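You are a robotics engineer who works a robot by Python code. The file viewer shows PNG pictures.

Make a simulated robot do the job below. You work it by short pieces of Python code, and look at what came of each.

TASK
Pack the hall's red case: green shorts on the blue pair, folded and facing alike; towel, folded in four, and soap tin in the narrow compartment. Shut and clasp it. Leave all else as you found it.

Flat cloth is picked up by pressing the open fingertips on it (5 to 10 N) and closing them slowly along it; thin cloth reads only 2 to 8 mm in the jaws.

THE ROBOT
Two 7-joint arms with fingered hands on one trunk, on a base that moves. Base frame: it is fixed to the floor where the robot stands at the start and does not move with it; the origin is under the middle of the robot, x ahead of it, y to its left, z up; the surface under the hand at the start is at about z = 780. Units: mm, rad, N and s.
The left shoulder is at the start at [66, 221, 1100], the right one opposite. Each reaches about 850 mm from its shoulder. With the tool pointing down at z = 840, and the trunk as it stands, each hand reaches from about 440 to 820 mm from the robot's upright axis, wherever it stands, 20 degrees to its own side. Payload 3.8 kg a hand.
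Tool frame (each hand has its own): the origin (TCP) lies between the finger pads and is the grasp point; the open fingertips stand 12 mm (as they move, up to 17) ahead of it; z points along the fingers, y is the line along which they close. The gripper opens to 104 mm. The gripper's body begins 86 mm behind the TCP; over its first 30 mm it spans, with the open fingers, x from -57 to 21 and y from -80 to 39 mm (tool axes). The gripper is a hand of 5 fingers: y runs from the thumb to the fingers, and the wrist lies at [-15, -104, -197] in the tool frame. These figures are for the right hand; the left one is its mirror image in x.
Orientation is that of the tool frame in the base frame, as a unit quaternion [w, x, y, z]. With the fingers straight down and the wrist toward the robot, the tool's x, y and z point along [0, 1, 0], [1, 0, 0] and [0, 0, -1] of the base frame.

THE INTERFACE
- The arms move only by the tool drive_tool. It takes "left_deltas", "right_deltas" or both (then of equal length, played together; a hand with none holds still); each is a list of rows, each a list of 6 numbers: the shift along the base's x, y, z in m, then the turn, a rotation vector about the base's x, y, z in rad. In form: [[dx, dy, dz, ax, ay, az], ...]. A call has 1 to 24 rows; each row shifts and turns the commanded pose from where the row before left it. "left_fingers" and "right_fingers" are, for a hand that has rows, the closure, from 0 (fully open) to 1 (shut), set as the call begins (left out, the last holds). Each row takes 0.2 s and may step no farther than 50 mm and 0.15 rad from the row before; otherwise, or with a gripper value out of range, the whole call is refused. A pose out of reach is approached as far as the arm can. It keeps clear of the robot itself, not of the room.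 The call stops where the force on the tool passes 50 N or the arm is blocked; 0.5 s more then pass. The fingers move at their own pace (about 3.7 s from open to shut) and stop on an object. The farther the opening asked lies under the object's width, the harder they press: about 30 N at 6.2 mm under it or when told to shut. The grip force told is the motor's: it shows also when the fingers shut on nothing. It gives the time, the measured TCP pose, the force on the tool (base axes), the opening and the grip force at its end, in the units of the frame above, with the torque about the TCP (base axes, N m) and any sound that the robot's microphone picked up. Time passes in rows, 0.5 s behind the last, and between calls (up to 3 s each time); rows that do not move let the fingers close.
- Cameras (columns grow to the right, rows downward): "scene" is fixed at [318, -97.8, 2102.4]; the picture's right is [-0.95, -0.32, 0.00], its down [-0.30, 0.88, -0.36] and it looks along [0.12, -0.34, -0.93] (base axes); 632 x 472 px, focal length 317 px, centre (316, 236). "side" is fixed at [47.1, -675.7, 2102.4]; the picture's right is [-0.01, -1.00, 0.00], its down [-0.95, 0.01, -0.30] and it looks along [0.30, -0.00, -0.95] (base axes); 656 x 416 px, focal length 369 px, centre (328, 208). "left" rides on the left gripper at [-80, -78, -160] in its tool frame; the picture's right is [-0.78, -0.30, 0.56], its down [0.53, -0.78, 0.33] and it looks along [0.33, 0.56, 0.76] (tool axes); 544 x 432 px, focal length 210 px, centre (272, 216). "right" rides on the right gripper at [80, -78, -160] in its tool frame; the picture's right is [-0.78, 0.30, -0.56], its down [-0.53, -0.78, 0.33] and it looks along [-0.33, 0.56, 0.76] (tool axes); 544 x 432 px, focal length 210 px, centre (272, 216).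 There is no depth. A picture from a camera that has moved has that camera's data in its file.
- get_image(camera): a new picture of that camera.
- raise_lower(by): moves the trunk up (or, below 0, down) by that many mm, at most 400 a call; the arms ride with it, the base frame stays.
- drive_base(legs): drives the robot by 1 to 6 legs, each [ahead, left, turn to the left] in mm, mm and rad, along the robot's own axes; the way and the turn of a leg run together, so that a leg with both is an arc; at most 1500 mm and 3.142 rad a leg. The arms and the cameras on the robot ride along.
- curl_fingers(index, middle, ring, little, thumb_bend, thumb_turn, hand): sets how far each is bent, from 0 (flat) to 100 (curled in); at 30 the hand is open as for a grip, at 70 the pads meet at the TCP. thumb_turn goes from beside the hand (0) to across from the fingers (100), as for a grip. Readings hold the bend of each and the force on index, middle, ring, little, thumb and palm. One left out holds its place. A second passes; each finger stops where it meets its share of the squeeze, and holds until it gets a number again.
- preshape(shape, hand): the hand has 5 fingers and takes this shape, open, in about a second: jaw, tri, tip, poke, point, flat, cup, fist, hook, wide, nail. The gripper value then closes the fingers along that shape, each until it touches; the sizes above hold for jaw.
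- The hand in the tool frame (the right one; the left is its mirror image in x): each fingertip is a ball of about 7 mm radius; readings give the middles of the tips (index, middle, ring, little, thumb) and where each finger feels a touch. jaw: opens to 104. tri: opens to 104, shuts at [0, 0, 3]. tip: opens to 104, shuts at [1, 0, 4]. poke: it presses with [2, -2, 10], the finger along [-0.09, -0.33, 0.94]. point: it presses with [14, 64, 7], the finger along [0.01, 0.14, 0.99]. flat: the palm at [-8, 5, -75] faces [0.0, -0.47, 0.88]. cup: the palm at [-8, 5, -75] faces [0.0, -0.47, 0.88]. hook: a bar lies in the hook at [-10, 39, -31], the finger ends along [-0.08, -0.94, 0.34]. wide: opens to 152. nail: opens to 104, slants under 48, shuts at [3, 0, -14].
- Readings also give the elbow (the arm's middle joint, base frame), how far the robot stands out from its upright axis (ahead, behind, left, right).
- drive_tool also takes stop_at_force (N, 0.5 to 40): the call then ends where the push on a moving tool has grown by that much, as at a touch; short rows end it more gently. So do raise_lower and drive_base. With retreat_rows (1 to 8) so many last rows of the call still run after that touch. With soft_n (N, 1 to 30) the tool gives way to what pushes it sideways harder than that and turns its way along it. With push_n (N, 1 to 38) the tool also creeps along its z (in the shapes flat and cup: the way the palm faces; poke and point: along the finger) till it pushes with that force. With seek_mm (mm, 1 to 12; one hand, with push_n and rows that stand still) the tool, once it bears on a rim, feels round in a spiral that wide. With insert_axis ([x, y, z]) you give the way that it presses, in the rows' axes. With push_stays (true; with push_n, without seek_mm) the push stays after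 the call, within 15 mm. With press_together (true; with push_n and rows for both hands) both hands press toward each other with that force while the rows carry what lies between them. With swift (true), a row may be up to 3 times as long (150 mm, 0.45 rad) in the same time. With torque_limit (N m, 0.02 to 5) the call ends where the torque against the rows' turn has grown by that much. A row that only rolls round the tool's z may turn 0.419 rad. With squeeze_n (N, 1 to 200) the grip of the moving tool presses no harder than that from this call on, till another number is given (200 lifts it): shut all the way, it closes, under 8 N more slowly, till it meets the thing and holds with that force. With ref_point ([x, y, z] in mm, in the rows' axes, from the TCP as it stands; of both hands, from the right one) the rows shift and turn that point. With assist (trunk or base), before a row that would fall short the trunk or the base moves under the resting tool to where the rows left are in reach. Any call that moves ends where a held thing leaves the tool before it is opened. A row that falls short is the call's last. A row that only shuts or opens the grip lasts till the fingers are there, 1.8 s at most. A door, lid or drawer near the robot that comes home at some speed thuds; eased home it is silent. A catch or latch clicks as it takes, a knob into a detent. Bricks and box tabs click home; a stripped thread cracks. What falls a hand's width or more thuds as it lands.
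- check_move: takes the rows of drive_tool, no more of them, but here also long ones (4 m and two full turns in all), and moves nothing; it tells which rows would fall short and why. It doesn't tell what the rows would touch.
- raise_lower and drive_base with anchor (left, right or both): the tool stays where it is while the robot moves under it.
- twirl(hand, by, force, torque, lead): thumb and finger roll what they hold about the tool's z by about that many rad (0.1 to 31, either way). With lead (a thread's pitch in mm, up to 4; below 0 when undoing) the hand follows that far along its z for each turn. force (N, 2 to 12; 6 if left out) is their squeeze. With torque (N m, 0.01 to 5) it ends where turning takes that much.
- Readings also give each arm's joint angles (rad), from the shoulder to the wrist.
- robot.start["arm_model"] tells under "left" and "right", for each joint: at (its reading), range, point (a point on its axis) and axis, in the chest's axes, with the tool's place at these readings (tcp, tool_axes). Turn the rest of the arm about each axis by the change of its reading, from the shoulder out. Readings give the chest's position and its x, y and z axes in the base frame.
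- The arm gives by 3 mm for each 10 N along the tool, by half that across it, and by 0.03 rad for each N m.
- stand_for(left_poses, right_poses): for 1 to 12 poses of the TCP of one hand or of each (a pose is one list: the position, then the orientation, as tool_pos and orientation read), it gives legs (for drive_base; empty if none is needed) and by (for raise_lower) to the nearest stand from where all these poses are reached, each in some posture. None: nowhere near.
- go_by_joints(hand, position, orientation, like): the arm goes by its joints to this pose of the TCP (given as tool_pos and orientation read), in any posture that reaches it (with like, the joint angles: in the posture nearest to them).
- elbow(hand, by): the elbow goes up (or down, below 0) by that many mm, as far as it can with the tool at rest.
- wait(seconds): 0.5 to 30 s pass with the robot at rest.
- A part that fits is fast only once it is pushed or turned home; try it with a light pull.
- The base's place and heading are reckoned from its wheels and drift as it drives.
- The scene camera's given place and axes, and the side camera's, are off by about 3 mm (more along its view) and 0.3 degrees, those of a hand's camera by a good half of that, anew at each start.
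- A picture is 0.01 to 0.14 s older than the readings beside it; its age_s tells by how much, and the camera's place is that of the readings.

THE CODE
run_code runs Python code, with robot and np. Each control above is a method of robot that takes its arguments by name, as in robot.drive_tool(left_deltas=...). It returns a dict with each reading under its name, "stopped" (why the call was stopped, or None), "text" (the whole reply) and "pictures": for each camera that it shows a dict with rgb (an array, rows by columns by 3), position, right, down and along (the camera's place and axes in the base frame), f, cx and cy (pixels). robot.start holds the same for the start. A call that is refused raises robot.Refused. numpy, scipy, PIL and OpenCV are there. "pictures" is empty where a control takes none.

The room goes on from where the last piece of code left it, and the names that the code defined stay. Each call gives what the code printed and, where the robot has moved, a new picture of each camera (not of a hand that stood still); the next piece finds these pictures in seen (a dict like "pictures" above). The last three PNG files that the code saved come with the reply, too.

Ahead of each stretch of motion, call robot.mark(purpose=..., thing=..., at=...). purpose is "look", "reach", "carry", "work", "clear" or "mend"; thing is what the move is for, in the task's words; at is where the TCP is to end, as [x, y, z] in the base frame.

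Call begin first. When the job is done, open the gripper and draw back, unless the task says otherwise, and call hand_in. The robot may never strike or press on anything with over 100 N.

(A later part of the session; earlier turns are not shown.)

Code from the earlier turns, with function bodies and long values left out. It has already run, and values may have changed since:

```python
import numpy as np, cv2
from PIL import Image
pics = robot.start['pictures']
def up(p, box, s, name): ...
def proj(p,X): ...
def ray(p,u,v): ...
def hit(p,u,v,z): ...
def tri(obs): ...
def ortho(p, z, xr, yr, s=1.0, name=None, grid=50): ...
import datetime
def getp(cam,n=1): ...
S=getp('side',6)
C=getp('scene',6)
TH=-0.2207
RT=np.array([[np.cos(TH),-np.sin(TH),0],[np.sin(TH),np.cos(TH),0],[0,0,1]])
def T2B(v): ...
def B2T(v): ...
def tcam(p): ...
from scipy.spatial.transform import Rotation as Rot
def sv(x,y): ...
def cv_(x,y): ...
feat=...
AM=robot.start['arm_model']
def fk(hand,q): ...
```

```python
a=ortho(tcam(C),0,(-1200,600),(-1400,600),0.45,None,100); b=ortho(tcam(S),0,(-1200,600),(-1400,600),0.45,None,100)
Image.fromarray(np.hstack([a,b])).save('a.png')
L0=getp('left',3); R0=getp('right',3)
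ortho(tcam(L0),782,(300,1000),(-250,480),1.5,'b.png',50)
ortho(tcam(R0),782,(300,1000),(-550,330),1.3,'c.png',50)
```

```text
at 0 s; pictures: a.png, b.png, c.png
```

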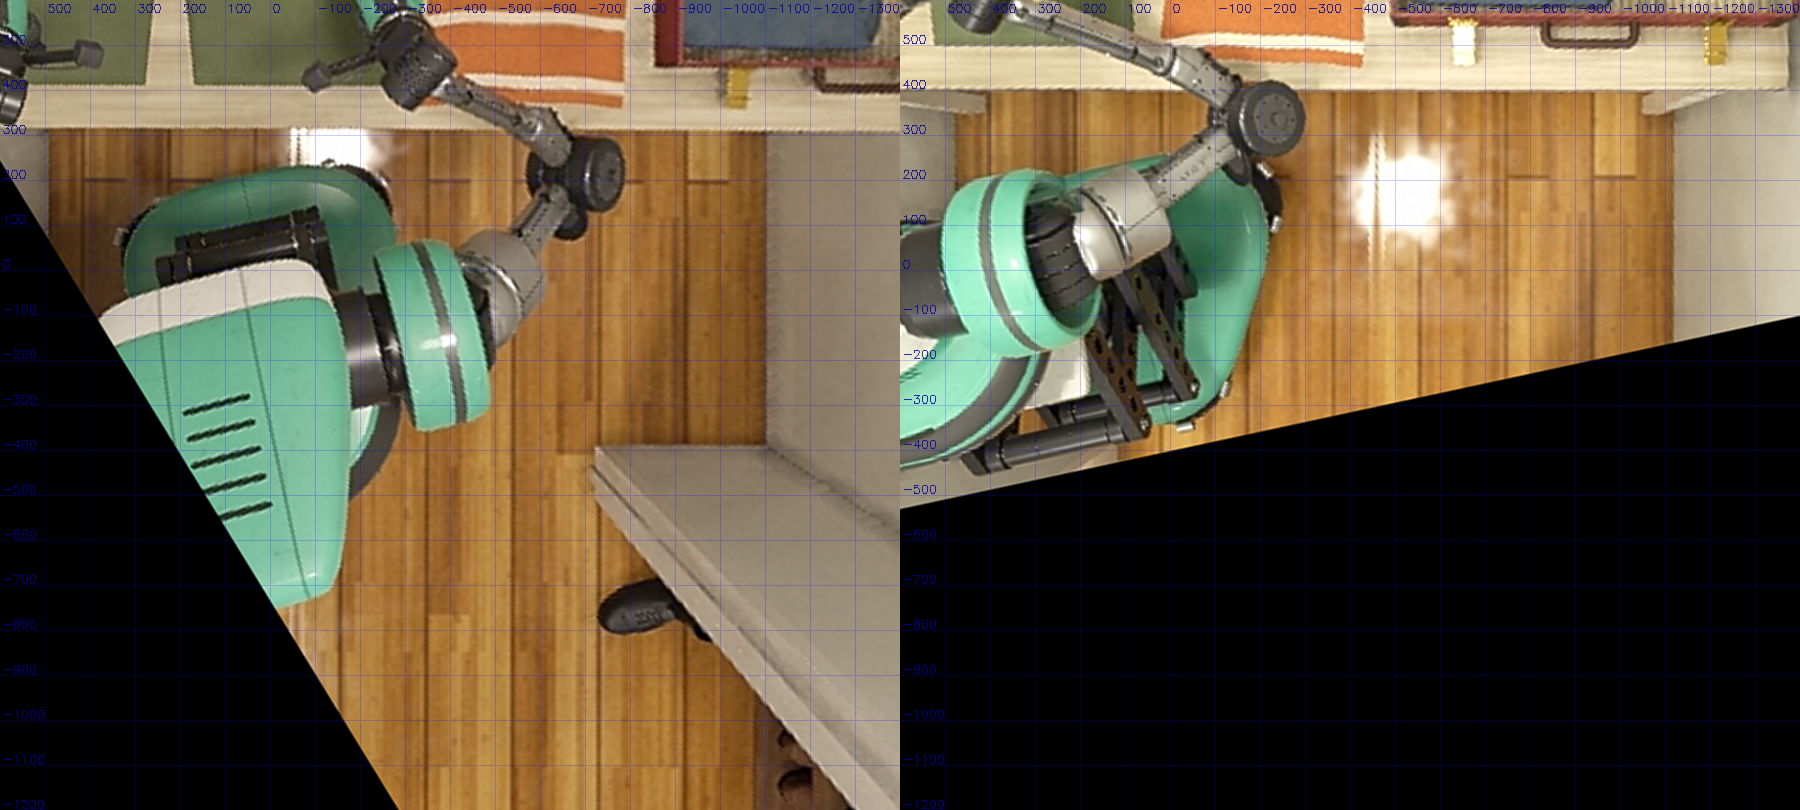

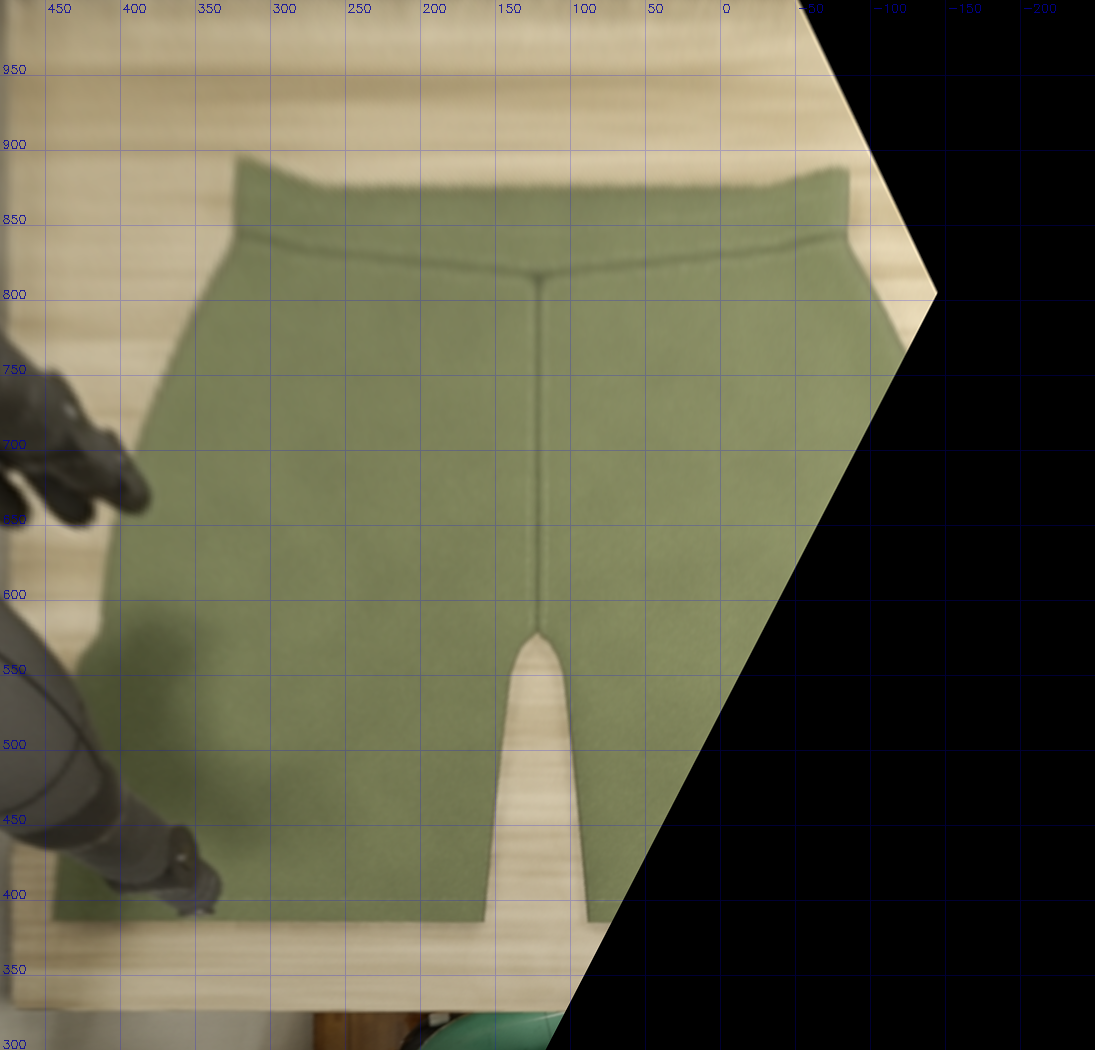

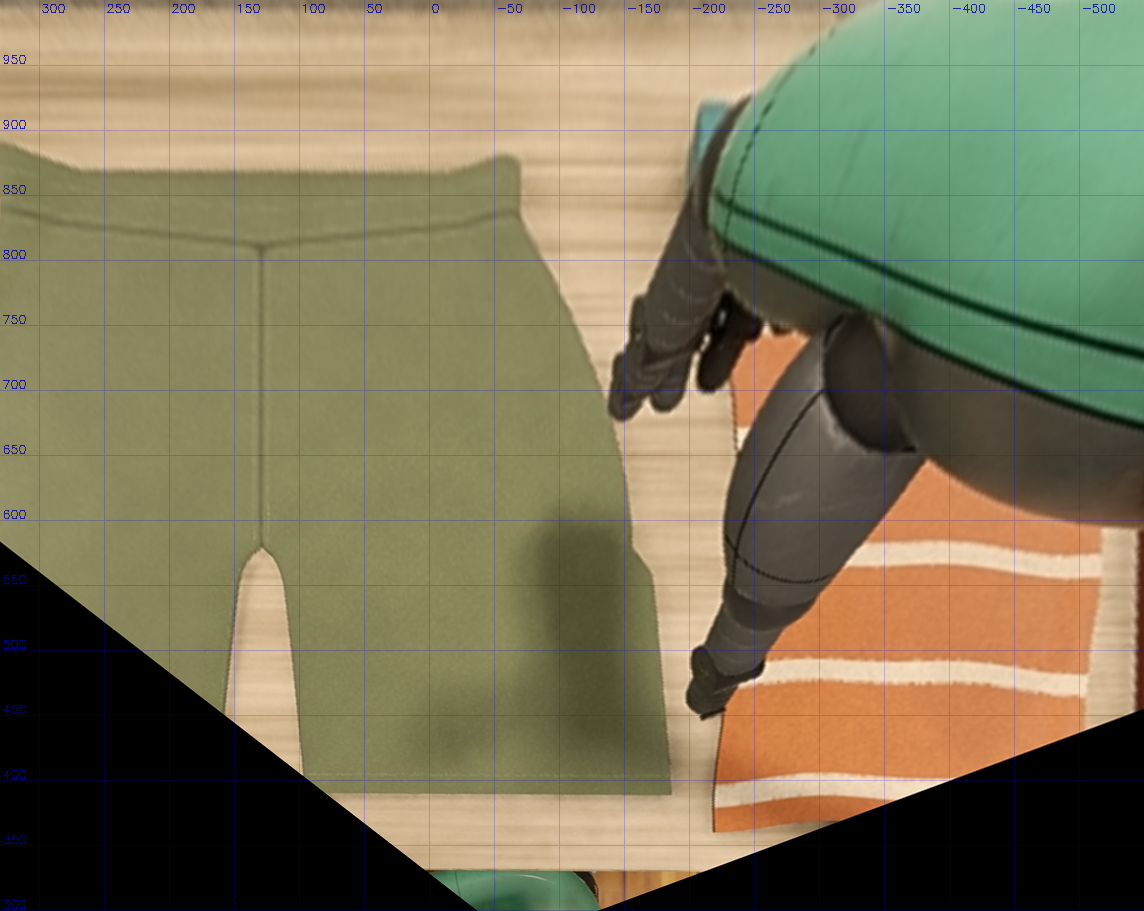

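```python
def ob(p,a,l,z=782):
    u,v=proj(tcam(p),[a,l,z]); return (tcam(p),u,v)
pts={'crotch':[(S,575,123),(L0,578,122),(R0,580,129)],
'seam top':[(S,805,124),(L0,816,121),(R0,810,129)],
'waist L':[(S,868,323),(L0,897,322)],
'waist R':[(S,867,-73),(L0,889,-86),(R0,880,-69)],
'band R':[(S,827,-72),(L0,843,-85),(R0,836,-69)],
'hem in R':[(S,386,88),(L0,385,88)],
'hem L':[(S,386,440),(L0,385,445)],
'hem R':[(S,386,-193),(R0,388,-186)],
'step R':[(S,566,-172),(R0,560,-171)]}
for k,o in pts.items(): print(k,tri([ob(*x) for x in o]))
up(L0,(260,90,340,170),10,'a.png'); up(R0,(220,100,310,190),10,'b.png'); up(R0,(130,0,220,60),10,'c.png')
```

```text
crotch (array([574.7, 122.5, 788.3]), array([3. , 0.5, 2.6]))
seam top (array([802.3, 122.4, 790.2]), array([2.8, 3.1, 2.9]))
waist L (array([856.4, 307.4, 809.2]), array([3.7, 3.7]))
waist R (array([863.6, -73.4, 795.1]), array([5.3, 5. , 4.9]))
band R (array([823.1, -73.2, 793.8]), array([3.7, 4. , 4.7]))
hem in R (array([385.5,  88. , 782.3]), array([0.5, 0.5]))
hem L (array([385.7, 443.1, 781.4]), array([2., 2.]))
hem R (array([ 387.7, -189.6,  772. ]), array([0.2, 0.2]))
step R (array([ 564.5, -171.7,  778.3]), array([2.5, 2.5]))
at 0 s; pictures: a.png, b.png, c.png
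```

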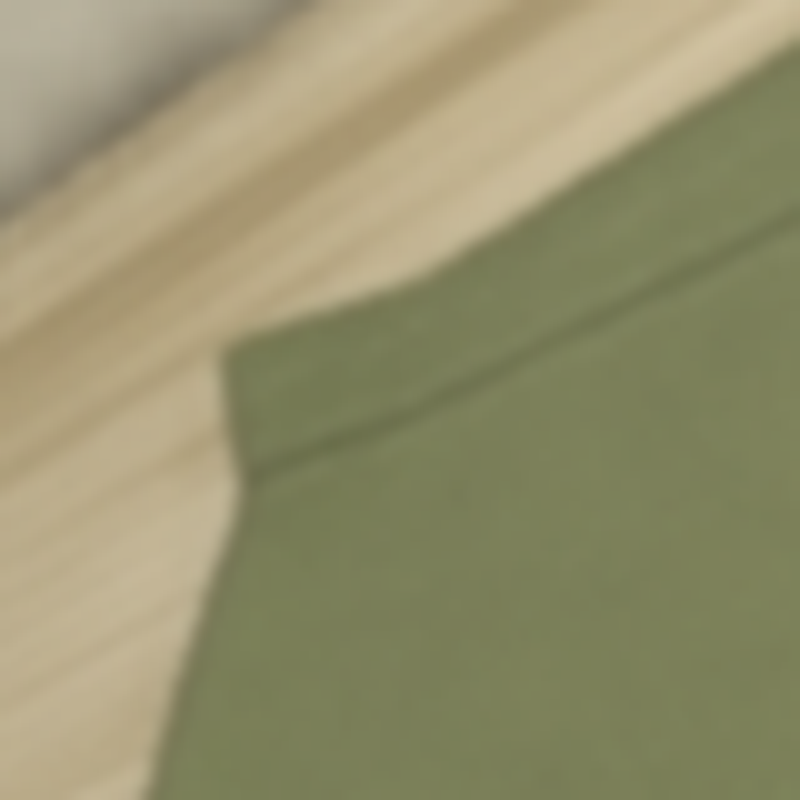

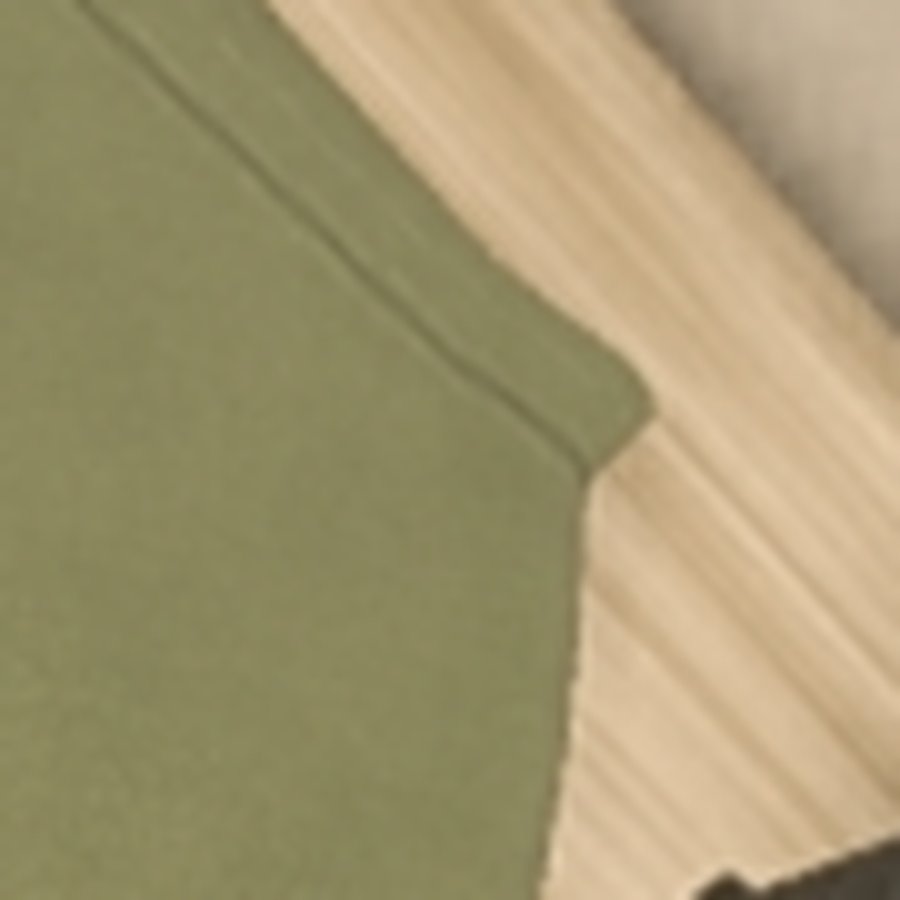

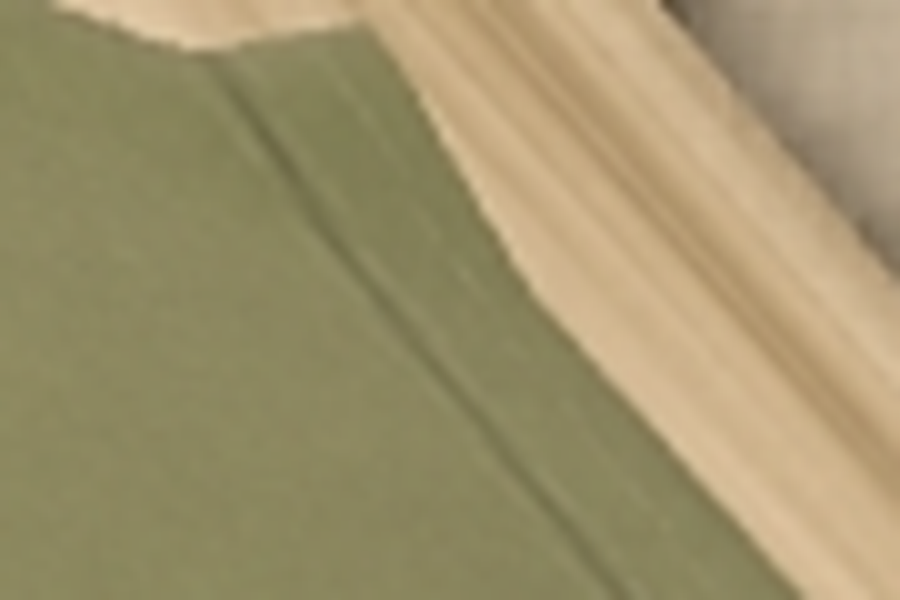

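```python
def Rz(t): return Rot.from_rotvec([0,0,t]).as_matrix()
def Ry(t): return Rot.from_rotvec([0,t,0]).as_matrix()
def Rx(t): return Rot.from_rotvec([t,0,0]).as_matrix()
RD=np.array([[0,1,0],[1,0,0],[0,0,-1.]]).T
def ori(yaw=0,pitch=0,roll=0):
    "table-frame tool orientation; degrees. pitch>0: fingers tip ahead (toward tool y); roll>0: fingers tip to the left"
    return Rz(np.radians(yaw))@Ry(-np.radians(pitch))@Rx(np.radians(roll))@RD
def quat(R):
    q=Rot.from_matrix(R).as_quat(); return [q[3],q[0],q[1],q[2]]
def mat(q): return Rot.from_quat([q[1],q[2],q[3],q[0]]).as_matrix()
PRE={}
for h in ('left','right'):
    m=AM[h]; ax=np.array(m['axis']); ax/=np.linalg.norm(ax,axis=1)[:,None]
    K=np.array([[[0,-a[2],a[1]],[a[2],0,-a[0]],[-a[1],a[0],0]] for a in ax])
    PRE[h]=(np.array(m['point']),ax,K,K@K,np.array(m['at']),np.array(m['tcp']),np.array(m['tool_axes']).T,np.array(m['range']))
def fk(h,q):
    P,ax,K,K2,at,tcp,TA,rg=PRE[h]; R=np.eye(3); t=np.zeros(3); pts=np.zeros((7,3)); axs=np.zeros((7,3))
    d=np.asarray(q)-at
    for i in range(7):
        pts[i]=R@P[i]+t; axs[i]=R@ax[i]
        Ri=np.eye(3)+np.sin(d[i])*K[i]+(1-np.cos(d[i]))*K2[i]
        t=R@(P[i]-Ri@P[i])+t; R=R@Ri
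    return R@tcp+t,R@TA,pts,axs
def ikc(h,p,R,q0,it=80,margin=0.02,qpref=None):
    rg=PRE[h][7]; q=np.clip(np.array(q0,float),rg[:,0]+margin,rg[:,1]-margin)
    for k in range(it):
        pp,RR,pts,axs=fk(h,q)
        e=np.r_[(p-pp)/300,Rot.from_matrix(R@RR.T).as_rotvec()]
        if np.linalg.norm(e)<1e-3 and k>0: break
        J=np.vstack([np.cross(axs,pp-pts).T/300,axs.T])
        free=np.ones(7,bool)
        for _ in range(3):
            Jf=J*free; dq=Jf.T@np.linalg.solve(Jf@Jf.T+1e-3*np.eye(6),e)
            bad=((q+dq<rg[:,0]+margin)&(q<=rg[:,0]+margin+1e-6))|((q+dq>rg[:,1]-margin)&(q>=rg[:,1]-margin-1e-6))
            if not (bad&free).any(): break
            free&=~bad
        n=np.abs(dq).max()
        if n>0.3: dq*=0.3/n
        q=np.clip(q+dq,rg[:,0]+margin,rg[:,1]-margin)
    pp,RR,pts,axs=fk(h,q)
    return q,np.linalg.norm(p-pp),np.linalg.norm(Rot.from_matrix(R@RR.T).as_rotvec()),pts
def chest(stand,cx=27.8,cz=1107.8,pitch=0.1964):
    a,l,psi=stand; Rb=Rz(np.radians(psi))
    return np.array([a,l,0])+Rb@[cx,0,cz],Rb@Ry(pitch)
Q0={h:np.array(AM[h]['at']) for h in AM}
def ik(h,p,R,ch,q0=None):
    c,Rc=ch
    q,ep,er,pts=ikc(h,Rc.T@(np.array(p,float)-c),Rc.T@R,Q0[h] if q0 is None else q0)
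    return q,ep,er,pts@Rc.T+c
def pose_b(p,R): return list(map(float,T2B(p)))+list(map(float,quat(RT@R)))
for nm,L,Rr in [('start',[pose_b([430,400,790],ori(20))],[pose_b([825,295,790],ori(45))]),
  ('end',[pose_b([430,-152,790],ori(-20))],[pose_b([825,-47,790],ori(20))]),
  ('end2',[pose_b([430,-152,790],ori(-70))],[pose_b([825,-47,790],ori(20))]),
  ('both',[pose_b([430,400,790],ori(20)),pose_b([430,-152,790],ori(-50))],[pose_b([825,295,790],ori(45)),pose_b([825,-47,790],ori(20))]),
  ('swap start',[pose_b([825,295,790],ori(0))],[pose_b([430,390,790],ori(70))]),
  ('swap end',[pose_b([825,-47,790],ori(-20))],[pose_b([430,-152,790],ori(20))]),
  ]:
    try:
        r=robot.stand_for(left_poses=L,right_poses=Rr); print(nm,r['text'] if r else r)
    except Exception as e: print(nm,e)
```

```text
start legs: [[150.0, 75.0, 0.0], [0.0, 0.0, 0.524]]
by: 0.0
end legs: [[150.0, 0.0, 0.0]]
by: 0.0
end2 legs: [[150.0, 0.0, 0.0]]
by: 0.0
both legs: [[150.0, 0.0, 0.0], [0.0, 0.0, 0.262]]
by: 0.0
swap start legs: [[150.0, 150.0, 0.0], [0.0, 0.0, -0.524]]
by: 0.0
swap end legs: [[75.0, -150.0, 0.0], [0.0, 0.0, -0.524]]
by: -100.0
at 0 s; pictures: scene, side
```

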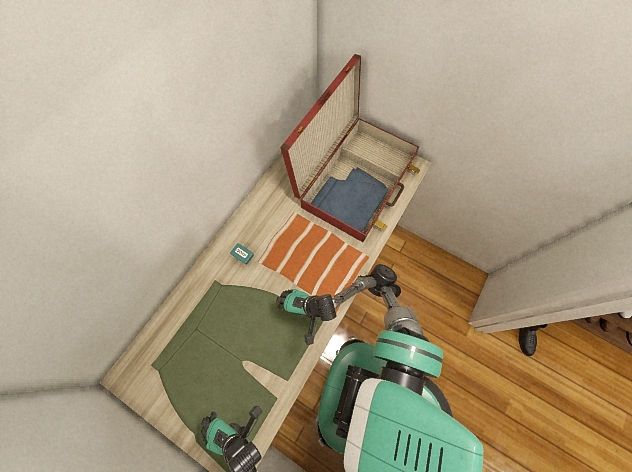

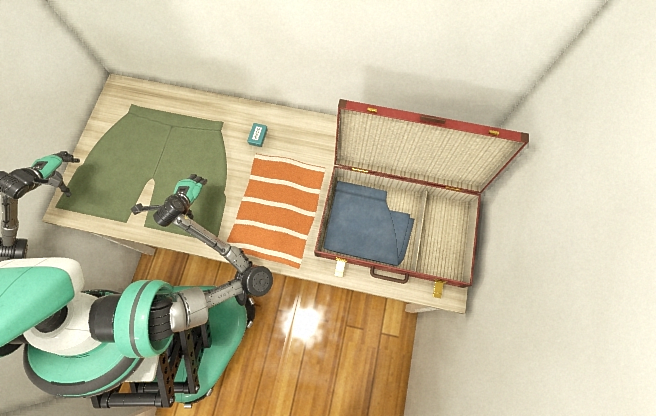

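```python
def segd(p1,q1,p2,q2):
    t=np.linspace(0,1,12)[:,None]
    A=p1+(q1-p1)*t; d=q2-p2; n=d@d
    s=np.clip(((A-p2)@d)/n,0,1)[:,None] if n>0 else 0*t
    return np.linalg.norm(A-(p2+s*d),axis=1).min()
def caps(h,p,R,pts):
    s=1 if h=='right' else -1; p=np.array(p,float)
    T=lambda x,y,z: p+R@np.array([s*x,y,z])
    return [('upper',pts[1],pts[3],50),('elbow',pts[3],pts[3],72),('fore',pts[3],pts[5],36),('wrist',T(-15,-120,-212),T(-15,-60,-160),42),
            ('hand',T(-15,-50,-145),T(-17,5,-70),42),('fing',T(-17,25,-55),T(-12,20,-12),36),('cam',T(80,-78,-165),T(20,-70,-160),22)]
def clear(stand,cl,cr):
    a,l,psi=stand; out={}
    out['arms']=min((segd(x[1],x[2],y[1],y[2])-x[3]-y[3],x[0],y[0]) for x in cl for y in cr)
    out['wallL']=min((470-max(x[1][1],x[2][1])-x[3],x[0]) for x in cl+cr)
    out['wallR']=min((min(x[1][1],x[2][1])+1105-x[3],x[0]) for x in cl+cr)
    out['table']=min((min(x[1][2],x[2][2])-780-x[3],x[0]) for x in cl+cr if x[0] not in('fing','hand'))
    t0=np.array([a,l,800.]); t1=np.array([a,l,1300.])
    out['torso']=min((segd(x[1],x[2],t0,t1)-x[3]-140,x[0]) for x in cl+cr if x[0]!='upper')
    return {k:(round(v[0]),)+v[1:] for k,v in out.items()}
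def simpath(stand,Lp,Rp,ch=None,ql=None,qr=None,verbose=True):
    ch=ch or chest(stand); res=[]
    for (pl,Rl),(pr,Rr) in zip(Lp,Rp):
        ql,e1,r1,ptl=ik('left',pl,Rl,ch,ql); qr,e2,r2,ptr=ik('right',pr,Rr,ch,qr)
        c=clear(stand,caps('left',pl,Rl,ptl),caps('right',pr,Rr,ptr))
        res.append((e1+300*r1,e2+300*r2,c))
        if verbose: print(np.round(pl),np.round(pr),'err',round(e1+300*r1),round(e2+300*r2),'elb',ptl[3].round(),ptr[3].round(),c,'\n    ',ql.round(2),qr.round(2))
    return res
def foldpath(yl0,yl1,yr0,yr1,n=5,hl=150,hr=110,aL=435,aR=820):
    Lp=[];Rp=[]
    for t in np.linspace(0,1,n):
        Lp.append((np.array([aL,124+276*np.cos(np.pi*t),792+hl*np.sin(np.pi*t)]),ori(yl0+(yl1-yl0)*t)))
        Rp.append((np.array([aR,124+171*np.cos(np.pi*t),792+hr*np.sin(np.pi*t)]),ori(yr0+(yr1-yr0)*t)))
    return Lp,Rp
for st in [(146,33,28),(120,0,20),(120,-50,20)]:
    print(st); simpath(st,*foldpath(10,-60,45,30))
```

```text
(146, 33, 28)
[435. 400. 792.] [820. 295. 792.] err 0 0 elb [ 19. 455. 897.] [551. -45. 959.] {'arms': (244, 'fing', 'cam'), 'wallL': (-57, 'elbow'), 'wallR': (924, 'upper'), 'table': (45, 'elbow'), 'torso': (194, 'cam')} 
     [ 0.15  0.83 -0.23  2.38  0.59 -1.32  0.42] [ 1.18  0.2  -0.74  0.99  0.6  -1.09  0.19]
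[435. 319. 898.] [820. 245. 870.] err 9 0 elb [103. 484. 911.] [566. -88. 966.] {'arms': (214, 'fing', 'cam'), 'wallL': (-86, 'elbow'), 'wallR': (924, 'upper'), 'table': (59, 'elbow'), 'torso': (134, 'cam')} 
     [ 0.58  0.78 -0.38  2.49  0.9  -1.62  0.38] [ 1.19  0.35 -0.67  1.28  0.63 -1.32  0.28]
[435. 124. 942.] [820. 124. 902.] err 0 0 elb [271. 409. 913.] [ 561. -185.  959.] {'arms': (145, 'cam', 'upper'), 'wallL': (-11, 'elbow'), 'wallR': (848, 'elbow'), 'table': (61, 'elbow'), 'torso': (30, 'cam')} 
     [ 1.    0.26 -0.93  2.48  0.77 -1.89  0.64] [ 1.04  0.65 -0.51  1.61  0.76 -1.45  0.29]
[435. -71. 898.] [820.   3. 870.] err 0 0 elb [333. 289. 923.] [ 517. -284.  961.] {'arms': (-5, 'cam', 'upper'), 'wallL': (109, 'elbow'), 'wallR': (749, 'elbow'), 'table': (71, 'elbow'), 'torso': (29, 'wrist')} 
     [ 1.06 -0.19 -1.35  2.08  0.6  -1.67  0.64] [ 0.72  0.95 -0.3   1.77  0.92 -1.31  0.25]
[ 435. -152.  792.] [820. -47. 792.] err 0 0 elb [324. 257. 909.] [ 483. -319.  956.] {'arms': (50, 'cam', 'upper'), 'wallL': (141, 'elbow'), 'wallR': (714, 'elbow'), 'table': (57, 'elbow'), 'torso': (48, 'fore')} 
     [ 0.99 -0.27 -1.57  1.75  0.62 -1.27  0.37] [ 0.44  1.03 -0.22  1.75  0.9  -1.09  0.27]
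(120, 0, 20)
[435. 400. 792.] [820. 295. 792.] err 0 30 elb [ 12. 434. 911.] [4.790e+02 1.000e+00 1.048e+03] {'arms': (243, 'cam', 'elbow'), 'wallL': (-36, 'elbow'), 'wallR': (870, 'upper'), 'table': (59, 'elbow'), 'torso': (147, 'elbow')} 
     [-0.07  0.86  0.08  2.34  0.68 -1.26  0.36] [ 1.52 -0.26 -1.05  0.15  0.98 -0.77 -0.06]
[435. 319. 898.] [820. 245. 870.] err 1 19 elb [ 73. 473. 939.] [ 4.870e+02 -1.000e+00  1.097e+03] {'arms': (196, 'cam', 'elbow'), 'wallL': (-75, 'elbow'), 'wallR': (870, 'upper'), 'table': (87, 'elbow'), 'torso': (155, 'elbow')} 
     [ 0.33  0.97 -0.05  2.49  1.01 -1.5   0.36] [ 1.7  -0.24 -0.99  0.05  1.03 -0.92 -0.11]
[435. 124. 942.] [820. 124. 902.] err 9 93 elb [260. 419. 935.] [ 516.  -45. 1118.] {'arms': (108, 'hand', 'elbow'), 'wallL': (-21, 'elbow'), 'wallR': (870, 'upper'), 'table': (83, 'elbow'), 'torso': (65, 'cam')} 
     [ 1.02  0.51 -0.79  2.49  0.91 -1.8   0.65] [ 1.77 -0.07 -0.91  0.05  1.05 -1.1  -0.24]
[435. -71. 898.] [820.   3. 870.] err 0 141 elb [337. 293. 930.] [ 540. -103. 1104.] {'arms': (21, 'cam', 'upper'), 'wallL': (105, 'elbow'), 'wallR': (870, 'upper'), 'table': (78, 'elbow'), 'torso': (56, 'wrist')} 
     [ 1.11  0.03 -1.25  2.18  0.67 -1.65  0.66] [ 1.71  0.14 -0.8   0.05  1.06 -1.15 -0.42]
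[ 435. -152.  792.] [820. -47. 792.] err 0 146 elb [329. 258. 910.] [ 544. -130. 1062.] {'arms': (42, 'wrist', 'upper'), 'wallL': (140, 'elbow'), 'wallR': (870, 'upper'), 'table': (58, 'elbow'), 'torso': (79, 'cam')} 
     [ 1.04 -0.07 -1.48  1.85  0.65 -1.27  0.38] [ 1.56  0.23 -0.71  0.05  1.06 -1.01 -0.51]
(120, -50, 20)
[435. 400. 792.] [820. 295. 792.] err 0 66 elb [  9. 384. 912.] [ 467.  -37. 1044.] {'arms': (244, 'fing', 'cam'), 'wallL': (10, 'hand'), 'wallR': (820, 'upper'), 'table': (60, 'elbow'), 'torso': (135, 'elbow')} 
     [-0.08  0.86  0.19  2.22  0.79 -1.23  0.21] [ 1.51 -0.31 -1.11  0.16  0.94 -0.75  0.05]
[435. 319. 898.] [820. 245. 870.] err 0 20 elb [ 48. 426. 950.] [ 473.  -35. 1089.] {'arms': (214, 'fing', 'cam'), 'wallL': (-28, 'elbow'), 'wallR': (820, 'upper'), 'table': (98, 'elbow'), 'torso': (141, 'elbow')} 
     [ 0.19  1.02  0.14  2.4   1.12 -1.42  0.21] [ 1.69 -0.31 -1.2   0.05  1.17 -0.87 -0.01]
[435. 124. 942.] [820. 124. 902.] err 15 66 elb [216. 412. 955.] [ 502.  -72. 1113.] {'arms': (125, 'hand', 'elbow'), 'wallL': (-14, 'elbow'), 'wallR': (820, 'upper'), 'table': (103, 'elbow'), 'torso': (88, 'cam')} 
     [ 0.99  0.73 -0.67  2.49  1.07 -1.66  0.54] [ 1.77 -0.15 -1.11  0.05  1.2  -1.04 -0.14]
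[435. -71. 898.] [820.   3. 870.] err 0 126 elb [320. 292. 932.] [ 530. -124. 1101.] {'arms': (46, 'hand', 'elbow'), 'wallL': (106, 'elbow'), 'wallR': (820, 'upper'), 'table': (80, 'elbow'), 'torso': (43, 'cam')} 
     [ 1.11  0.2  -1.19  2.29  0.75 -1.62  0.62] [ 1.72  0.05 -1.02  0.05  1.21 -1.1  -0.31]
[ 435. -152.  792.] [820. -47. 792.] err 0 135 elb [315. 254. 906.] [ 536. -149. 1059.] {'arms': (55, 'wrist', 'elbow'), 'wallL': (144, 'elbow'), 'wallR': (820, 'upper'), 'table': (54, 'elbow'), 'torso': (58, 'cam')} 
     [ 1.03  0.09 -1.44  1.99  0.69 -1.27  0.34] [ 1.57  0.13 -0.94  0.05  1.19 -0.97 -0.37]
at 0 s; pictures: none, as the robot has not moved
```

```python
WALL=483
def swivels(h,p,R,ch,q0=None,step=0.08):
    q,ep,er,pts=ik(h,p,R,ch,q0)
    if ep>2 or er>0.01: return []
    c,Rc=ch; pc=Rc.T@(np.array(p,float)-c); Rr=Rc.T@R; rg=PRE[h][7]; out=[(q,pts)]
    for sg in (1,-1):
        qq=q.copy(); nprev=None; lst=[]
        for k in range(40):
            pp,RR,ps,axs=fk(h,qq); J=np.vstack([np.cross(axs,pp-ps).T/300,axs.T]); n=np.linalg.svd(J)[2][-1]
            n=n*(np.sign(n@nprev) if nprev is not None else sg*np.sign(n[2])); nprev=n
            q2=qq+n*step
            if (q2<rg[:,0]+0.03).any() or (q2>rg[:,1]-0.03).any(): break
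            qq,ep,er,ps=ikc(h,pc,Rr,q2); lst.append((qq,ps@Rc.T+c))
        out= out+lst if sg==1 else lst[::-1]+out
    return out
def lerpR(R0,R1,t): return Rot.from_rotvec(Rot.from_matrix(R1@R0.T).as_rotvec()*t).as_matrix()@R0
st0=(0,0,12.6)
pl0=B2T(robot.start['left_tool_pos']); Rl0=RT.T@mat(robot.start['left_orientation'])
pr0=B2T(robot.start['right_tool_pos']); Rr0=RT.T@mat(robot.start['right_orientation'])
for st1 in [(105,-40,45),(105,-70,50),(100,-90,55)]:
    print('---',st1); ql=Q0['left']
    for t in np.linspace(0,1,5):
        st=np.array(st0)*(1-t)+np.array(st1)*t
        ql,e,r,pts=ik('left',pl0,Rl0,chest(st),ql); print('anchor',st.round(),round(e),pts[3].round(),ql.round(2))
    ch=chest(st1)
    gl=np.array([455,398,792.]); Rg=ori(3,0,10)
    for t in np.linspace(0.25,1,4):
        ql,e,r,pts=ik('left',pl0+(gl-pl0)*t,lerpR(Rl0,Rg,t),ch,ql); print('reach',round(e),pts[3].round(),pts[5].round(),ql.round(2))
    sw=swivels('left',gl,Rg,ch,ql); print([tuple(s[1][3].round().astype(int)) for s in sw[::4]])
    for y in (20,35,50):
        q,e,r,pts=ik('right',[820,292,792],ori(y,0,0),ch); print('right',y,round(e),pts[3].round(),q.round(2))
```

```text
--- (105, -40, 45)
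anchor [ 0.  0. 13.] 0 [190. 411. 947.] [ 1.03  0.54 -0.44  2.13  0.62 -1.99  0.69]
anchor [ 26. -10.  21.] 0 [182. 404. 948.] [ 1.08  0.44 -0.53  2.11  0.62 -1.96  0.67]
anchor [ 52. -20.  29.] 0 [172. 395. 950.] [ 1.12  0.35 -0.61  2.08  0.64 -1.94  0.64]
anchor [ 79. -30.  37.] 0 [161. 383. 953.] [ 1.15  0.27 -0.67  2.04  0.66 -1.9   0.6 ]
anchor [105. -40.  45.] 0 [149. 368. 955.] [ 1.17  0.19 -0.73  2.01  0.69 -1.87  0.55]
reach 0 [112. 376. 934.] [ 356.  289. 1137.] [ 1.07  0.3  -0.75  2.01  0.66 -1.73  0.43]
reach 0 [ 79. 379. 919.] [ 355.  317. 1088.] [ 0.98  0.4  -0.76  1.98  0.64 -1.58  0.32]
reach 0 [ 52. 380. 910.] [ 353.  345. 1039.] [ 0.91  0.47 -0.78  1.92  0.62 -1.42  0.2 ]
reach 0 [ 33. 379. 904.] [352. 373. 989.] [ 0.86  0.52 -0.8   1.82  0.61 -1.27  0.08]
[(np.int64(113), np.int64(408), np.int64(1213)), (np.int64(92), np.int64(428), np.int64(1183)), (np.int64(72), np.int64(443), np.int64(1148)), (np.int64(56), np.int64(451), np.int64(1110)), (np.int64(43), np.int64(452), np.int64(1073)), (np.int64(34), np.int64(448), np.int64(1037)), (np.int64(29), np.int64(438), np.int64(1001)), (np.int64(27), np.int64(422), np.int64(965)), (np.int64(29), np.int64(400), np.int64(930)), (np.int64(36), np.int64(371), np.int64(896)), (np.int64(48), np.int64(334), np.int64(867)), (np.int64(66), np.int64(292), np.int64(846)), (np.int64(89), np.int64(247), np.int64(835)), (np.int64(116), np.int64(202), np.int64(835)), (np.int64(144), np.int64(160), np.int64(847))]
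right 20 0 [539. -27. 965.] [ 1.18  0.32 -0.6   0.91  0.26 -1.21  0.72]
right 35 0 [544. -42. 962.] [ 1.16  0.37 -0.57  0.93  0.43 -1.12  0.4 ]
right 50 0 [549. -46. 967.] [ 1.17  0.39 -0.54  0.88  0.64 -1.06  0.05]
--- (105, -70, 50)
anchor [ 0.  0. 13.] 0 [190. 411. 947.] [ 1.03  0.54 -0.44  2.13  0.62 -1.99  0.69]
anchor [ 26. -18.  22.] 0 [175. 399. 950.] [ 1.09  0.43 -0.54  2.08  0.63 -1.95  0.65]
anchor [ 52. -35.  31.] 0 [159. 382. 953.] [ 1.13  0.34 -0.62  2.03  0.65 -1.9   0.59]
anchor [ 79. -52.  41.] 0 [143. 361. 958.] [ 1.17  0.24 -0.69  1.96  0.68 -1.85  0.53]
anchor [105. -70.  50.] 0 [127. 336. 964.] [ 1.21  0.15 -0.74  1.89  0.71 -1.79  0.46]
reach 0 [ 96. 341. 943.] [ 356.  289. 1137.] [ 1.12  0.24 -0.77  1.88  0.69 -1.66  0.34]
reach 0 [ 69. 343. 928.] [ 355.  317. 1088.] [ 1.04  0.32 -0.79  1.84  0.67 -1.52  0.21]
reach 0 [ 47. 342. 917.] [ 353.  345. 1039.] [ 0.98  0.38 -0.81  1.77  0.66 -1.38  0.09]
reach 0 [ 34. 340. 910.] [352. 373. 989.] [ 0.94  0.41 -0.83  1.66  0.66 -1.23 -0.04]
[(np.int64(101), np.int64(369), np.int64(1203)), (np.int64(78), np.int64(390), np.int64(1172)), (np.int64(59), np.int64(403), np.int64(1136)), (np.int64(43), np.int64(410), np.int64(1098)), (np.int64(32), np.int64(409), np.int64(1061)), (np.int64(26), np.int64(403), np.int64(1024)), (np.int64(23), np.int64(391), np.int64(987)), (np.int64(24), np.int64(372), np.int64(952)), (np.int64(31), np.int64(347), np.int64(918)), (np.int64(43), np.int64(316), np.int64(888)), (np.int64(61), np.int64(279), np.int64(865)), (np.int64(84), np.int64(239), np.int64(852)), (np.int64(110), np.int64(198), np.int64(849)), (np.int64(138), np.int64(160), np.int64(857))]
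right 20 0 [544. -31. 966.] [ 1.18  0.37 -0.56  0.89  0.24 -1.21  0.73]
right 35 0 [550. -46. 963.] [ 1.15  0.41 -0.53  0.92  0.41 -1.13  0.43]
right 50 0 [555. -51. 967.] [ 1.16  0.44 -0.5   0.88  0.61 -1.06  0.07]
--- (100, -90, 55)
anchor [ 0.  0. 13.] 0 [190. 411. 947.] [ 1.03  0.54 -0.44  2.13  0.62 -1.99  0.69]
anchor [ 25. -22.  23.] 0 [170. 394. 951.] [ 1.1   0.42 -0.55  2.06  0.63 -1.93  0.63]
anchor [ 50. -45.  34.] 0 [148. 372. 958.] [ 1.16  0.3  -0.64  1.97  0.65 -1.86  0.56]
anchor [ 75. -68.  44.] 0 [128. 343. 965.] [ 1.21  0.19 -0.71  1.87  0.69 -1.79  0.48]
anchor [100. -90.  55.] 0 [110. 309. 975.] [ 1.25  0.07 -0.77  1.75  0.73 -1.72  0.38]
reach 0 [ 84. 313. 954.] [ 356.  289. 1137.] [ 1.17  0.15 -0.8   1.74  0.71 -1.6   0.26]
reach 0 [ 61. 314. 939.] [ 355.  317. 1088.] [ 1.11  0.22 -0.83  1.69  0.7  -1.47  0.13]
reach 0 [ 45. 312. 928.] [ 353.  345. 1039.] [ 1.06  0.26 -0.85  1.6   0.69 -1.33  0.  ]
reach 0 [ 36. 310. 920.] [352. 373. 989.] [ 1.02  0.29 -0.87  1.49  0.7  -1.19 -0.13]
[(np.int64(98), np.int64(332), np.int64(1194)), (np.int64(75), np.int64(352), np.int64(1166)), (np.int64(55), np.int64(366), np.int64(1132)), (np.int64(40), np.int64(373), np.int64(1096)), (np.int64(30), np.int64(373), np.int64(1059)), (np.int64(24), np.int64(366), np.int64(1022)), (np.int64(23), np.int64(354), np.int64(986)), (np.int64(27), np.int64(335), np.int64(951)), (np.int64(36), np.int64(310), np.int64(920)), (np.int64(50), np.int64(279), np.int64(895)), (np.int64(70), np.int64(245), np.int64(877)), (np.int64(93), np.int64(208), np.int64(868)), (np.int64(119), np.int64(172), np.int64(869))]
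right 20 0 [545. -31. 965.] [ 1.15  0.43 -0.5   0.9   0.24 -1.22  0.73]
right 35 0 [551. -47. 962.] [ 1.12  0.48 -0.46  0.93  0.4  -1.13  0.43]
right 50 0 [556. -52. 966.] [ 1.13  0.51 -0.44  0.89  0.61 -1.07  0.08]
at 0 s; pictures: none, as the robot has not moved
```

```python
np.set_printoptions(suppress=True,linewidth=200)
def clear(stand,cl,cr):
    a,l,psi=stand; out={}
    out['arms']=min((segd(x[1],x[2],y[1],y[2])-x[3]-y[3],x[0],y[0]) for x in cl for y in cr)
    out['wallL']=min((WALL-max(x[1][1],x[2][1])-x[3],x[0]) for x in cl+cr)
    out['wallR']=min((min(x[1][1],x[2][1])+1108-x[3],x[0]) for x in cl+cr)
    out['table']=min((min(x[1][2],x[2][2])-780-x[3],x[0]) for x in cl+cr if x[0] not in('fing','hand'))
    t0=np.array([a,l,800.]); t1=np.array([a,l,1300.])
    out['torso']=min((segd(x[1],x[2],t0,t1)-x[3]-140,x[0]) for x in cl+cr if x[0]!='upper')
    return {k:(round(v[0]),)+v[1:] for k,v in out.items()}
A=lambda *x: np.array(x,float)
qL=np.array([0.94,0.41,-0.83,1.66,0.66,-1.23,-0.04]); qR=np.array([1.15,0.41,-0.53,0.92,0.41,-1.13,0.43])
print('S1'); simpath((105,-80,50),[(A(455,398,792),ori(3,0,10)),(A(460,310,930),ori(0,0,10))],[(A(820,298,792),ori(25,0,5)),(A(820,239,872),ori(25,0,15))],ql=qL,qr=qR)
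for ride in (230,280):
  print('S2',ride); simpath((105,-80-ride,50),[(A(460,310-ride,930),ori(0,0,10)),(A(460,-50,910),ori(-15,0,5)),(A(455,-145,800),ori(-25,0,5))],[(A(820,239-ride,872),ori(25,0,15)),(A(820,-25,840),ori(25,0,22)),(A(820,-50,800),ori(25,0,30))],ql=qL,qr=qR)
for st in [(140,-150,10),(140,-80,5)]:
  print('S3',st); simpath(st,[(A(825,100,792),ori(-25))],[(A(825,-48,792),ori(30))])
```

```text
S1
[455. 398. 792.] [820. 298. 792.] err 0 0 elb [ 34. 332. 912.] [544. -40. 967.] {'arms': (222, 'fing', 'cam'), 'wallL': (38, 'hand'), 'wallR': (887, 'upper'), 'table': (60, 'elbow'), 'torso': (206, 'elbow')} 
     [ 0.95  0.42 -0.82  1.64  0.68 -1.22 -0.06] [ 1.18  0.36 -0.51  0.85  0.33 -1.12  0.63]
[460. 310. 930.] [820. 239. 872.] err 0 0 elb [ 84. 341. 947.] [ 564. -112.  952.] {'arms': (212, 'fing', 'cam'), 'wallL': (70, 'elbow'), 'wallR': (887, 'upper'), 'table': (95, 'elbow'), 'torso': (209, 'elbow')} 
     [ 1.13  0.3  -0.8   1.87  0.73 -1.59  0.12] [ 1.03  0.58 -0.33  1.27  0.55 -1.29  0.62]
S2 230
[460.  80. 930.] [820.   9. 872.] err 0 0 elb [ 84. 110. 947.] [ 564. -342.  952.] {'arms': (212, 'fing', 'cam'), 'wallL': (301, 'elbow'), 'wallR': (657, 'upper'), 'table': (95, 'elbow'), 'torso': (209, 'elbow')} 
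     [ 1.13  0.3  -0.8   1.87  0.73 -1.59  0.11] [ 1.03  0.58 -0.33  1.27  0.55 -1.29  0.62]
[460. -50. 910.] [820. -25. 840.] err 0 0 elb [107.  79. 923.] [ 554. -387.  927.] {'arms': (204, 'fing', 'fore'), 'wallL': (332, 'elbow'), 'wallR': (649, 'elbow'), 'table': (71, 'elbow'), 'torso': (156, 'cam')} 
     [ 1.05  0.18 -0.91  1.98  0.78 -1.59  0.12] [ 0.83  0.65 -0.2   1.37  0.68 -1.18  0.61]
[ 455. -145.  800.] [820. -50. 800.] err 0 0 elb [ 88.  41. 878.] [ 537. -419.  907.] {'arms': (156, 'cam', 'upper'), 'wallL': (370, 'elbow'), 'wallR': (617, 'elbow'), 'table': (26, 'elbow'), 'torso': (103, 'cam')} 
     [ 0.87  0.15 -1.16  1.96  0.61 -1.37  0.07] [ 0.65  0.67 -0.09  1.37  0.84 -1.02  0.53]
S2 280
[460.  30. 930.] [820. -41. 872.] err 0 0 elb [ 84.  60. 947.] [ 564. -392.  952.] {'arms': (212, 'fing', 'cam'), 'wallL': (351, 'elbow'), 'wallR': (607, 'upper'), 'table': (95, 'elbow'), 'torso': (209, 'elbow')} 
     [ 1.13  0.3  -0.8   1.87  0.73 -1.59  0.11] [ 1.03  0.58 -0.33  1.27  0.55 -1.29  0.62]
[460. -50. 910.] [820. -25. 840.] err 0 0 elb [ 91.  43. 929.] [ 554. -392.  938.] {'arms': (205, 'fing', 'cam'), 'wallL': (368, 'elbow'), 'wallR': (607, 'upper'), 'table': (77, 'elbow'), 'torso': (188, 'cam')} 
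     [ 1.06  0.24 -0.83  1.92  0.86 -1.56  0.01] [ 0.97  0.54 -0.28  1.21  0.6  -1.15  0.61]
[ 455. -145.  800.] [820. -50. 800.] err 0 0 elb [ 71.   4. 880.] [ 542. -425.  913.] {'arms': (181, 'fing', 'fore'), 'wallL': (407, 'elbow'), 'wallR': (607, 'upper'), 'table': (28, 'elbow'), 'torso': (128, 'cam')} 
     [ 0.86  0.22 -1.06  1.94  0.69 -1.35 -0.05] [ 0.8   0.58 -0.18  1.24  0.75 -1.01  0.55]
S3 (140, -150, 10)
[825. 100. 792.] [825. -48. 792.] err 0 0 elb [409. 176. 964.] [ 497. -330.  953.] {'arms': (34, 'cam', 'cam'), 'wallL': (235, 'elbow'), 'wallR': (702, 'upper'), 'table': (101, 'elbow'), 'torso': (188, 'elbow')} 
     [ 1.19  0.24 -0.6   0.89  0.85 -1.11 -0.36] [ 1.17  0.14 -0.81  1.06  0.55 -1.13  0.28]
S3 (140, -80, 5)
[825. 100. 792.] [825. -48. 792.] err 0 0 elb [419. 234. 943.] [ 477. -304.  948.] {'arms': (34, 'cam', 'cam'), 'wallL': (177, 'elbow'), 'wallR': (732, 'elbow'), 'table': (91, 'elbow'), 'torso': (192, 'elbow')} 
     [ 1.1   0.29 -0.61  1.1   0.75 -1.14 -0.16] [ 1.15  0.18 -0.8   1.11  0.62 -1.13  0.17]
at 0 s; pictures: none, as the robot has not moved
```

```python
from scipy.interpolate import PchipInterpolator
last=dict(robot.start); LOG=[]
OFF=np.zeros(3); OFFYAW=0.0   # correction: true table pose = Rz(OFFYAW) @ told + OFF
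def told2T(p): return Rz(OFFYAW)@B2T(p)+OFF
def T2told(p): return T2B(Rz(-OFFYAW)@(np.asarray(p,float)-OFF))
def Rt2T(R): return Rz(OFFYAW)@RT.T@R
def RT2t(R): return RT@Rz(-OFFYAW)@R
def hcam(p):
    q=dict(p); q['position']=told2T(p['position'])
    for k in ('right','down','along'): q[k]=Rz(OFFYAW)@B2T(p[k])
    return q
def pose(h): return told2T(last[h+'_tool_pos']),Rt2T(mat(last[h+'_orientation']))
def ypr(R):
    e=Rot.from_matrix(R@RD.T).as_euler('ZYX',degrees=True); return np.array([e[0],-e[1],e[2]]).round(1)
def stand_now():
    x,y,hd=last['robot x, y, heading']; p=told2T([x,y,0]); return (p[0],p[1],np.degrees(hd-TH+OFFYAW))
def chest_now():
    return told2T(last['chest position']),Rt2T(np.array(last['chest axes']).T)
def show(r,hands=('left','right')):
    global last
    last={**last,**{k:v for k,v in r.items() if k!='pictures'}}; LOG.append(dict(last))
    print('t',r.get('time_s'),'stopped:',r.get('stopped'),'| stand',np.round(stand_now(),1),'chest',np.round(chest_now()[0]),'pitch',round(float(np.arcsin(-chest_now()[1][2,0])),3),'travel',last['trunk travel left (down, up)'])
    for h in hands:
        p,R=pose(h)
        print(' ',h,p.round(1),'ypr',ypr(R),'F',B2T(last[h+'_wrist_force']).round(1),'gap',last[h+'_finger_gap'],'grip',last[h+'_gripper_force'],'ff',last[h+'_finger forces'],'elb',told2T(last[h+'_elbow']).round(),'q',np.round(last[h+'_joint angles'],2))
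    known=set(robot.start.keys())
    for k,v in r.items():
        if k not in known: print('  +',k,v)
    return r
def leg_to(a,l,psi):
    a0,l0,p0=stand_now(); th=np.radians(psi-p0)
    D=(Rz(-np.radians(p0))@[a-a0,l-l0,0])[:2]
    if abs(th)>1e-4:
        V=np.array([[np.sin(th),-(1-np.cos(th))],[1-np.cos(th),np.sin(th)]])/th; D=np.linalg.solve(V,D)
    return [float(D[0]),float(D[1]),float(th)]
def mark(purpose,thing,at): robot.mark(purpose=purpose,thing=thing,at=[round(float(x),1) for x in T2told(at)])
def sample(h,wps,n,ts=None,ease=True,start=None):
    p0,R0=start or pose(h); P=[p0]+[np.array(w[0],float) for w in wps]; Rs=[R0]+[w[1] for w in wps]
    if ts is None:
        d=[max(np.linalg.norm(P[i+1]-P[i]),300*np.linalg.norm(Rot.from_matrix(Rs[i+1]@Rs[i].T).as_rotvec()),1e-3) for i in range(len(wps))]
        ts=np.r_[0,np.cumsum(d)]/np.sum(d)
    else: ts=np.r_[0,ts]
    rv=[Rot.from_matrix(R@R0.T).as_rotvec() for R in Rs]
    u=np.linspace(0,1,n+1)
    if ease: u=0.5*u+0.5*(3*u**2-2*u**3)
    PP=PchipInterpolator(ts,np.array(P))(u); RV=PchipInterpolator(ts,np.array(rv))(u)
    return [(PP[i],Rot.from_rotvec(RV[i]).as_matrix()@R0) for i in range(n+1)]
def rows_of(S_):
    M=RT@Rz(-OFFYAW); out=[]
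    for (p,R),(p2,R2) in zip(S_[:-1],S_[1:]):
        out.append([float(x) for x in np.r_[M@(p2-p)/1000,M@Rot.from_matrix(R2@R.T).as_rotvec()]])
    return out
def plan(n,L=None,R=None,tl=None,tr=None,ease=True,hold=0):
    kw={}
    if L is not None: kw['left_deltas']=rows_of(sample('left',L,n,tl,ease))+[[0.]*6]*hold
    if R is not None: kw['right_deltas']=rows_of(sample('right',R,n,tr,ease))+[[0.]*6]*hold
    for k,v in kw.items():
        v=np.array(v); m1=np.linalg.norm(v[:,:3],axis=1).max(); m2=np.linalg.norm(v[:,3:],axis=1).max()
        assert m1<=0.05 and m2<=0.15,(k,m1,m2)
    return kw
def preview(n,L=None,R=None,tl=None,tr=None,every=3):
    sl=sample('left',L,n,tl) if L else [pose('left')]*(n+1); sr=sample('right',R,n,tr) if R else [pose('right')]*(n+1)
    idx=sorted(set(list(range(every,n+1,every))+[n]))
    simpath(stand_now(),[sl[i] for i in idx],[sr[i] for i in idx],chest_now(),np.array(last['left_joint angles']),np.array(last['right_joint angles']))
def check(kw):
    r=robot.check_move(**{k:v for k,v in kw.items() if k.endswith('deltas')}); print('check:',r['text']); return r
def go(kw,**k): return show(robot.drive_tool(**kw,**k))
Z6=[0.]*6
mark('reach','green shorts',[455,398,792])
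lg=leg_to(105,-80,50); print(lg)
r=show(robot.drive_base(legs=[lg],anchor='left')); print(r['text'])
```

```text
[50.650065207074334, -124.17914871233037, 0.6549646259971648]
t 5.6 stopped: None | stand [102.7 -78.7  49.5] chest [ 122.  -57. 1108.] pitch 0.197 travel [-183.0, 274.0]
  left [467.7 263.5 989.9] ypr [12.   0.4 -0.1] F [0.1 0.  0.1] gap 103.7 grip 0.1 ff [0.0, 0.0, 0.0, 0.0, 0.1, 0.0] elb [133. 322. 958.] q [ 1.18  0.12 -0.7   1.87  0.68 -1.81  0.41]
  right [568.4 109.8 956.1] ypr [48.9  0.2 -0.2] F [-0.   0.1  0. ] gap 103.7 grip 0.1 ff [0.0, 0.1, 0.0, 0.1, 0.0, 0.0] elb [ 554. -226.  939.] q [ 0.67  0.85 -0.16  2.41  0.82 -1.86  0.72]
time_s: 5.6
left_tool_pos: [514.0, 154.7, 989.9]
left_orientation: [0.003, 0.711, 0.703, 0.002]
left_wrist_force: [0.1, 0.0, 0.1]
left_wrist_torque: [0.0, 0.02, 0.0]
left_finger_gap: 103.7
left_gripper_force: 0.1
left_shape: jaw
left_bend: [30.0, 30.0, 30.0, 30.0, 30.0, 97.0]
left_finger forces: [0.0, 0.0, 0.0, 0.0, 0.1, 0.0]
left_fingertips: [[-5.6, 58.5, 2.4], [11.0, 59.2, 4.2], [27.5, 59.7, -0.1], [42.3, 56.2, -18.4], [0.0, -59.5, 1.3]]
left_joint angles: [1.183, 0.124, -0.703, 1.874, 0.684, -1.808, 0.408]
left_elbow: [200.0, 285.0, 957.9]
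right_tool_pos: [578.6, -17.3, 956.1]
right_orientation: [0.002, 0.452, 0.892, 0.001]
right_wrist_force: [0.0, 0.1, 0.0]
right_wrist_torque: [-0.01, 0.0, -0.01]
right_finger_gap: 103.7
right_gripper_force: 0.1
right_shape: jaw
right_bend: [30.0, 30.0, 30.0, 30.0, 30.0, 97.0]
right_finger forces: [0.0, 0.1, 0.0, 0.1, 0.0, 0.0]
right_fingertips: [[5.9, 57.7, 3.0], [-10.9, 59.1, 4.4], [-28.3, 59.1, 0.3], [-42.5, 56.9, -18.9], [-0.5, -59.0, 1.6]]
right_joint angles: [0.672, 0.852, -0.162, 2.407, 0.819, -1.864, 0.721]
right_elbow: [491.0, -342.1, 938.9]
trunk travel left (down, up): [-183.0, 274.0]
robot x, y, heading: [83.0, -99.3, 0.644]
stands out: [580.0, 380.0, 350.0, 520.0]
chest position: [106.0, -82.7, 1107.5]
chest axes: [[0.7871, 0.5851, -0.1954], [-0.5966, 0.8025, 0.0001], [0.1569, 0.1165, 0.9807]]
at 6 s; pictures: scene, right, left, side
```

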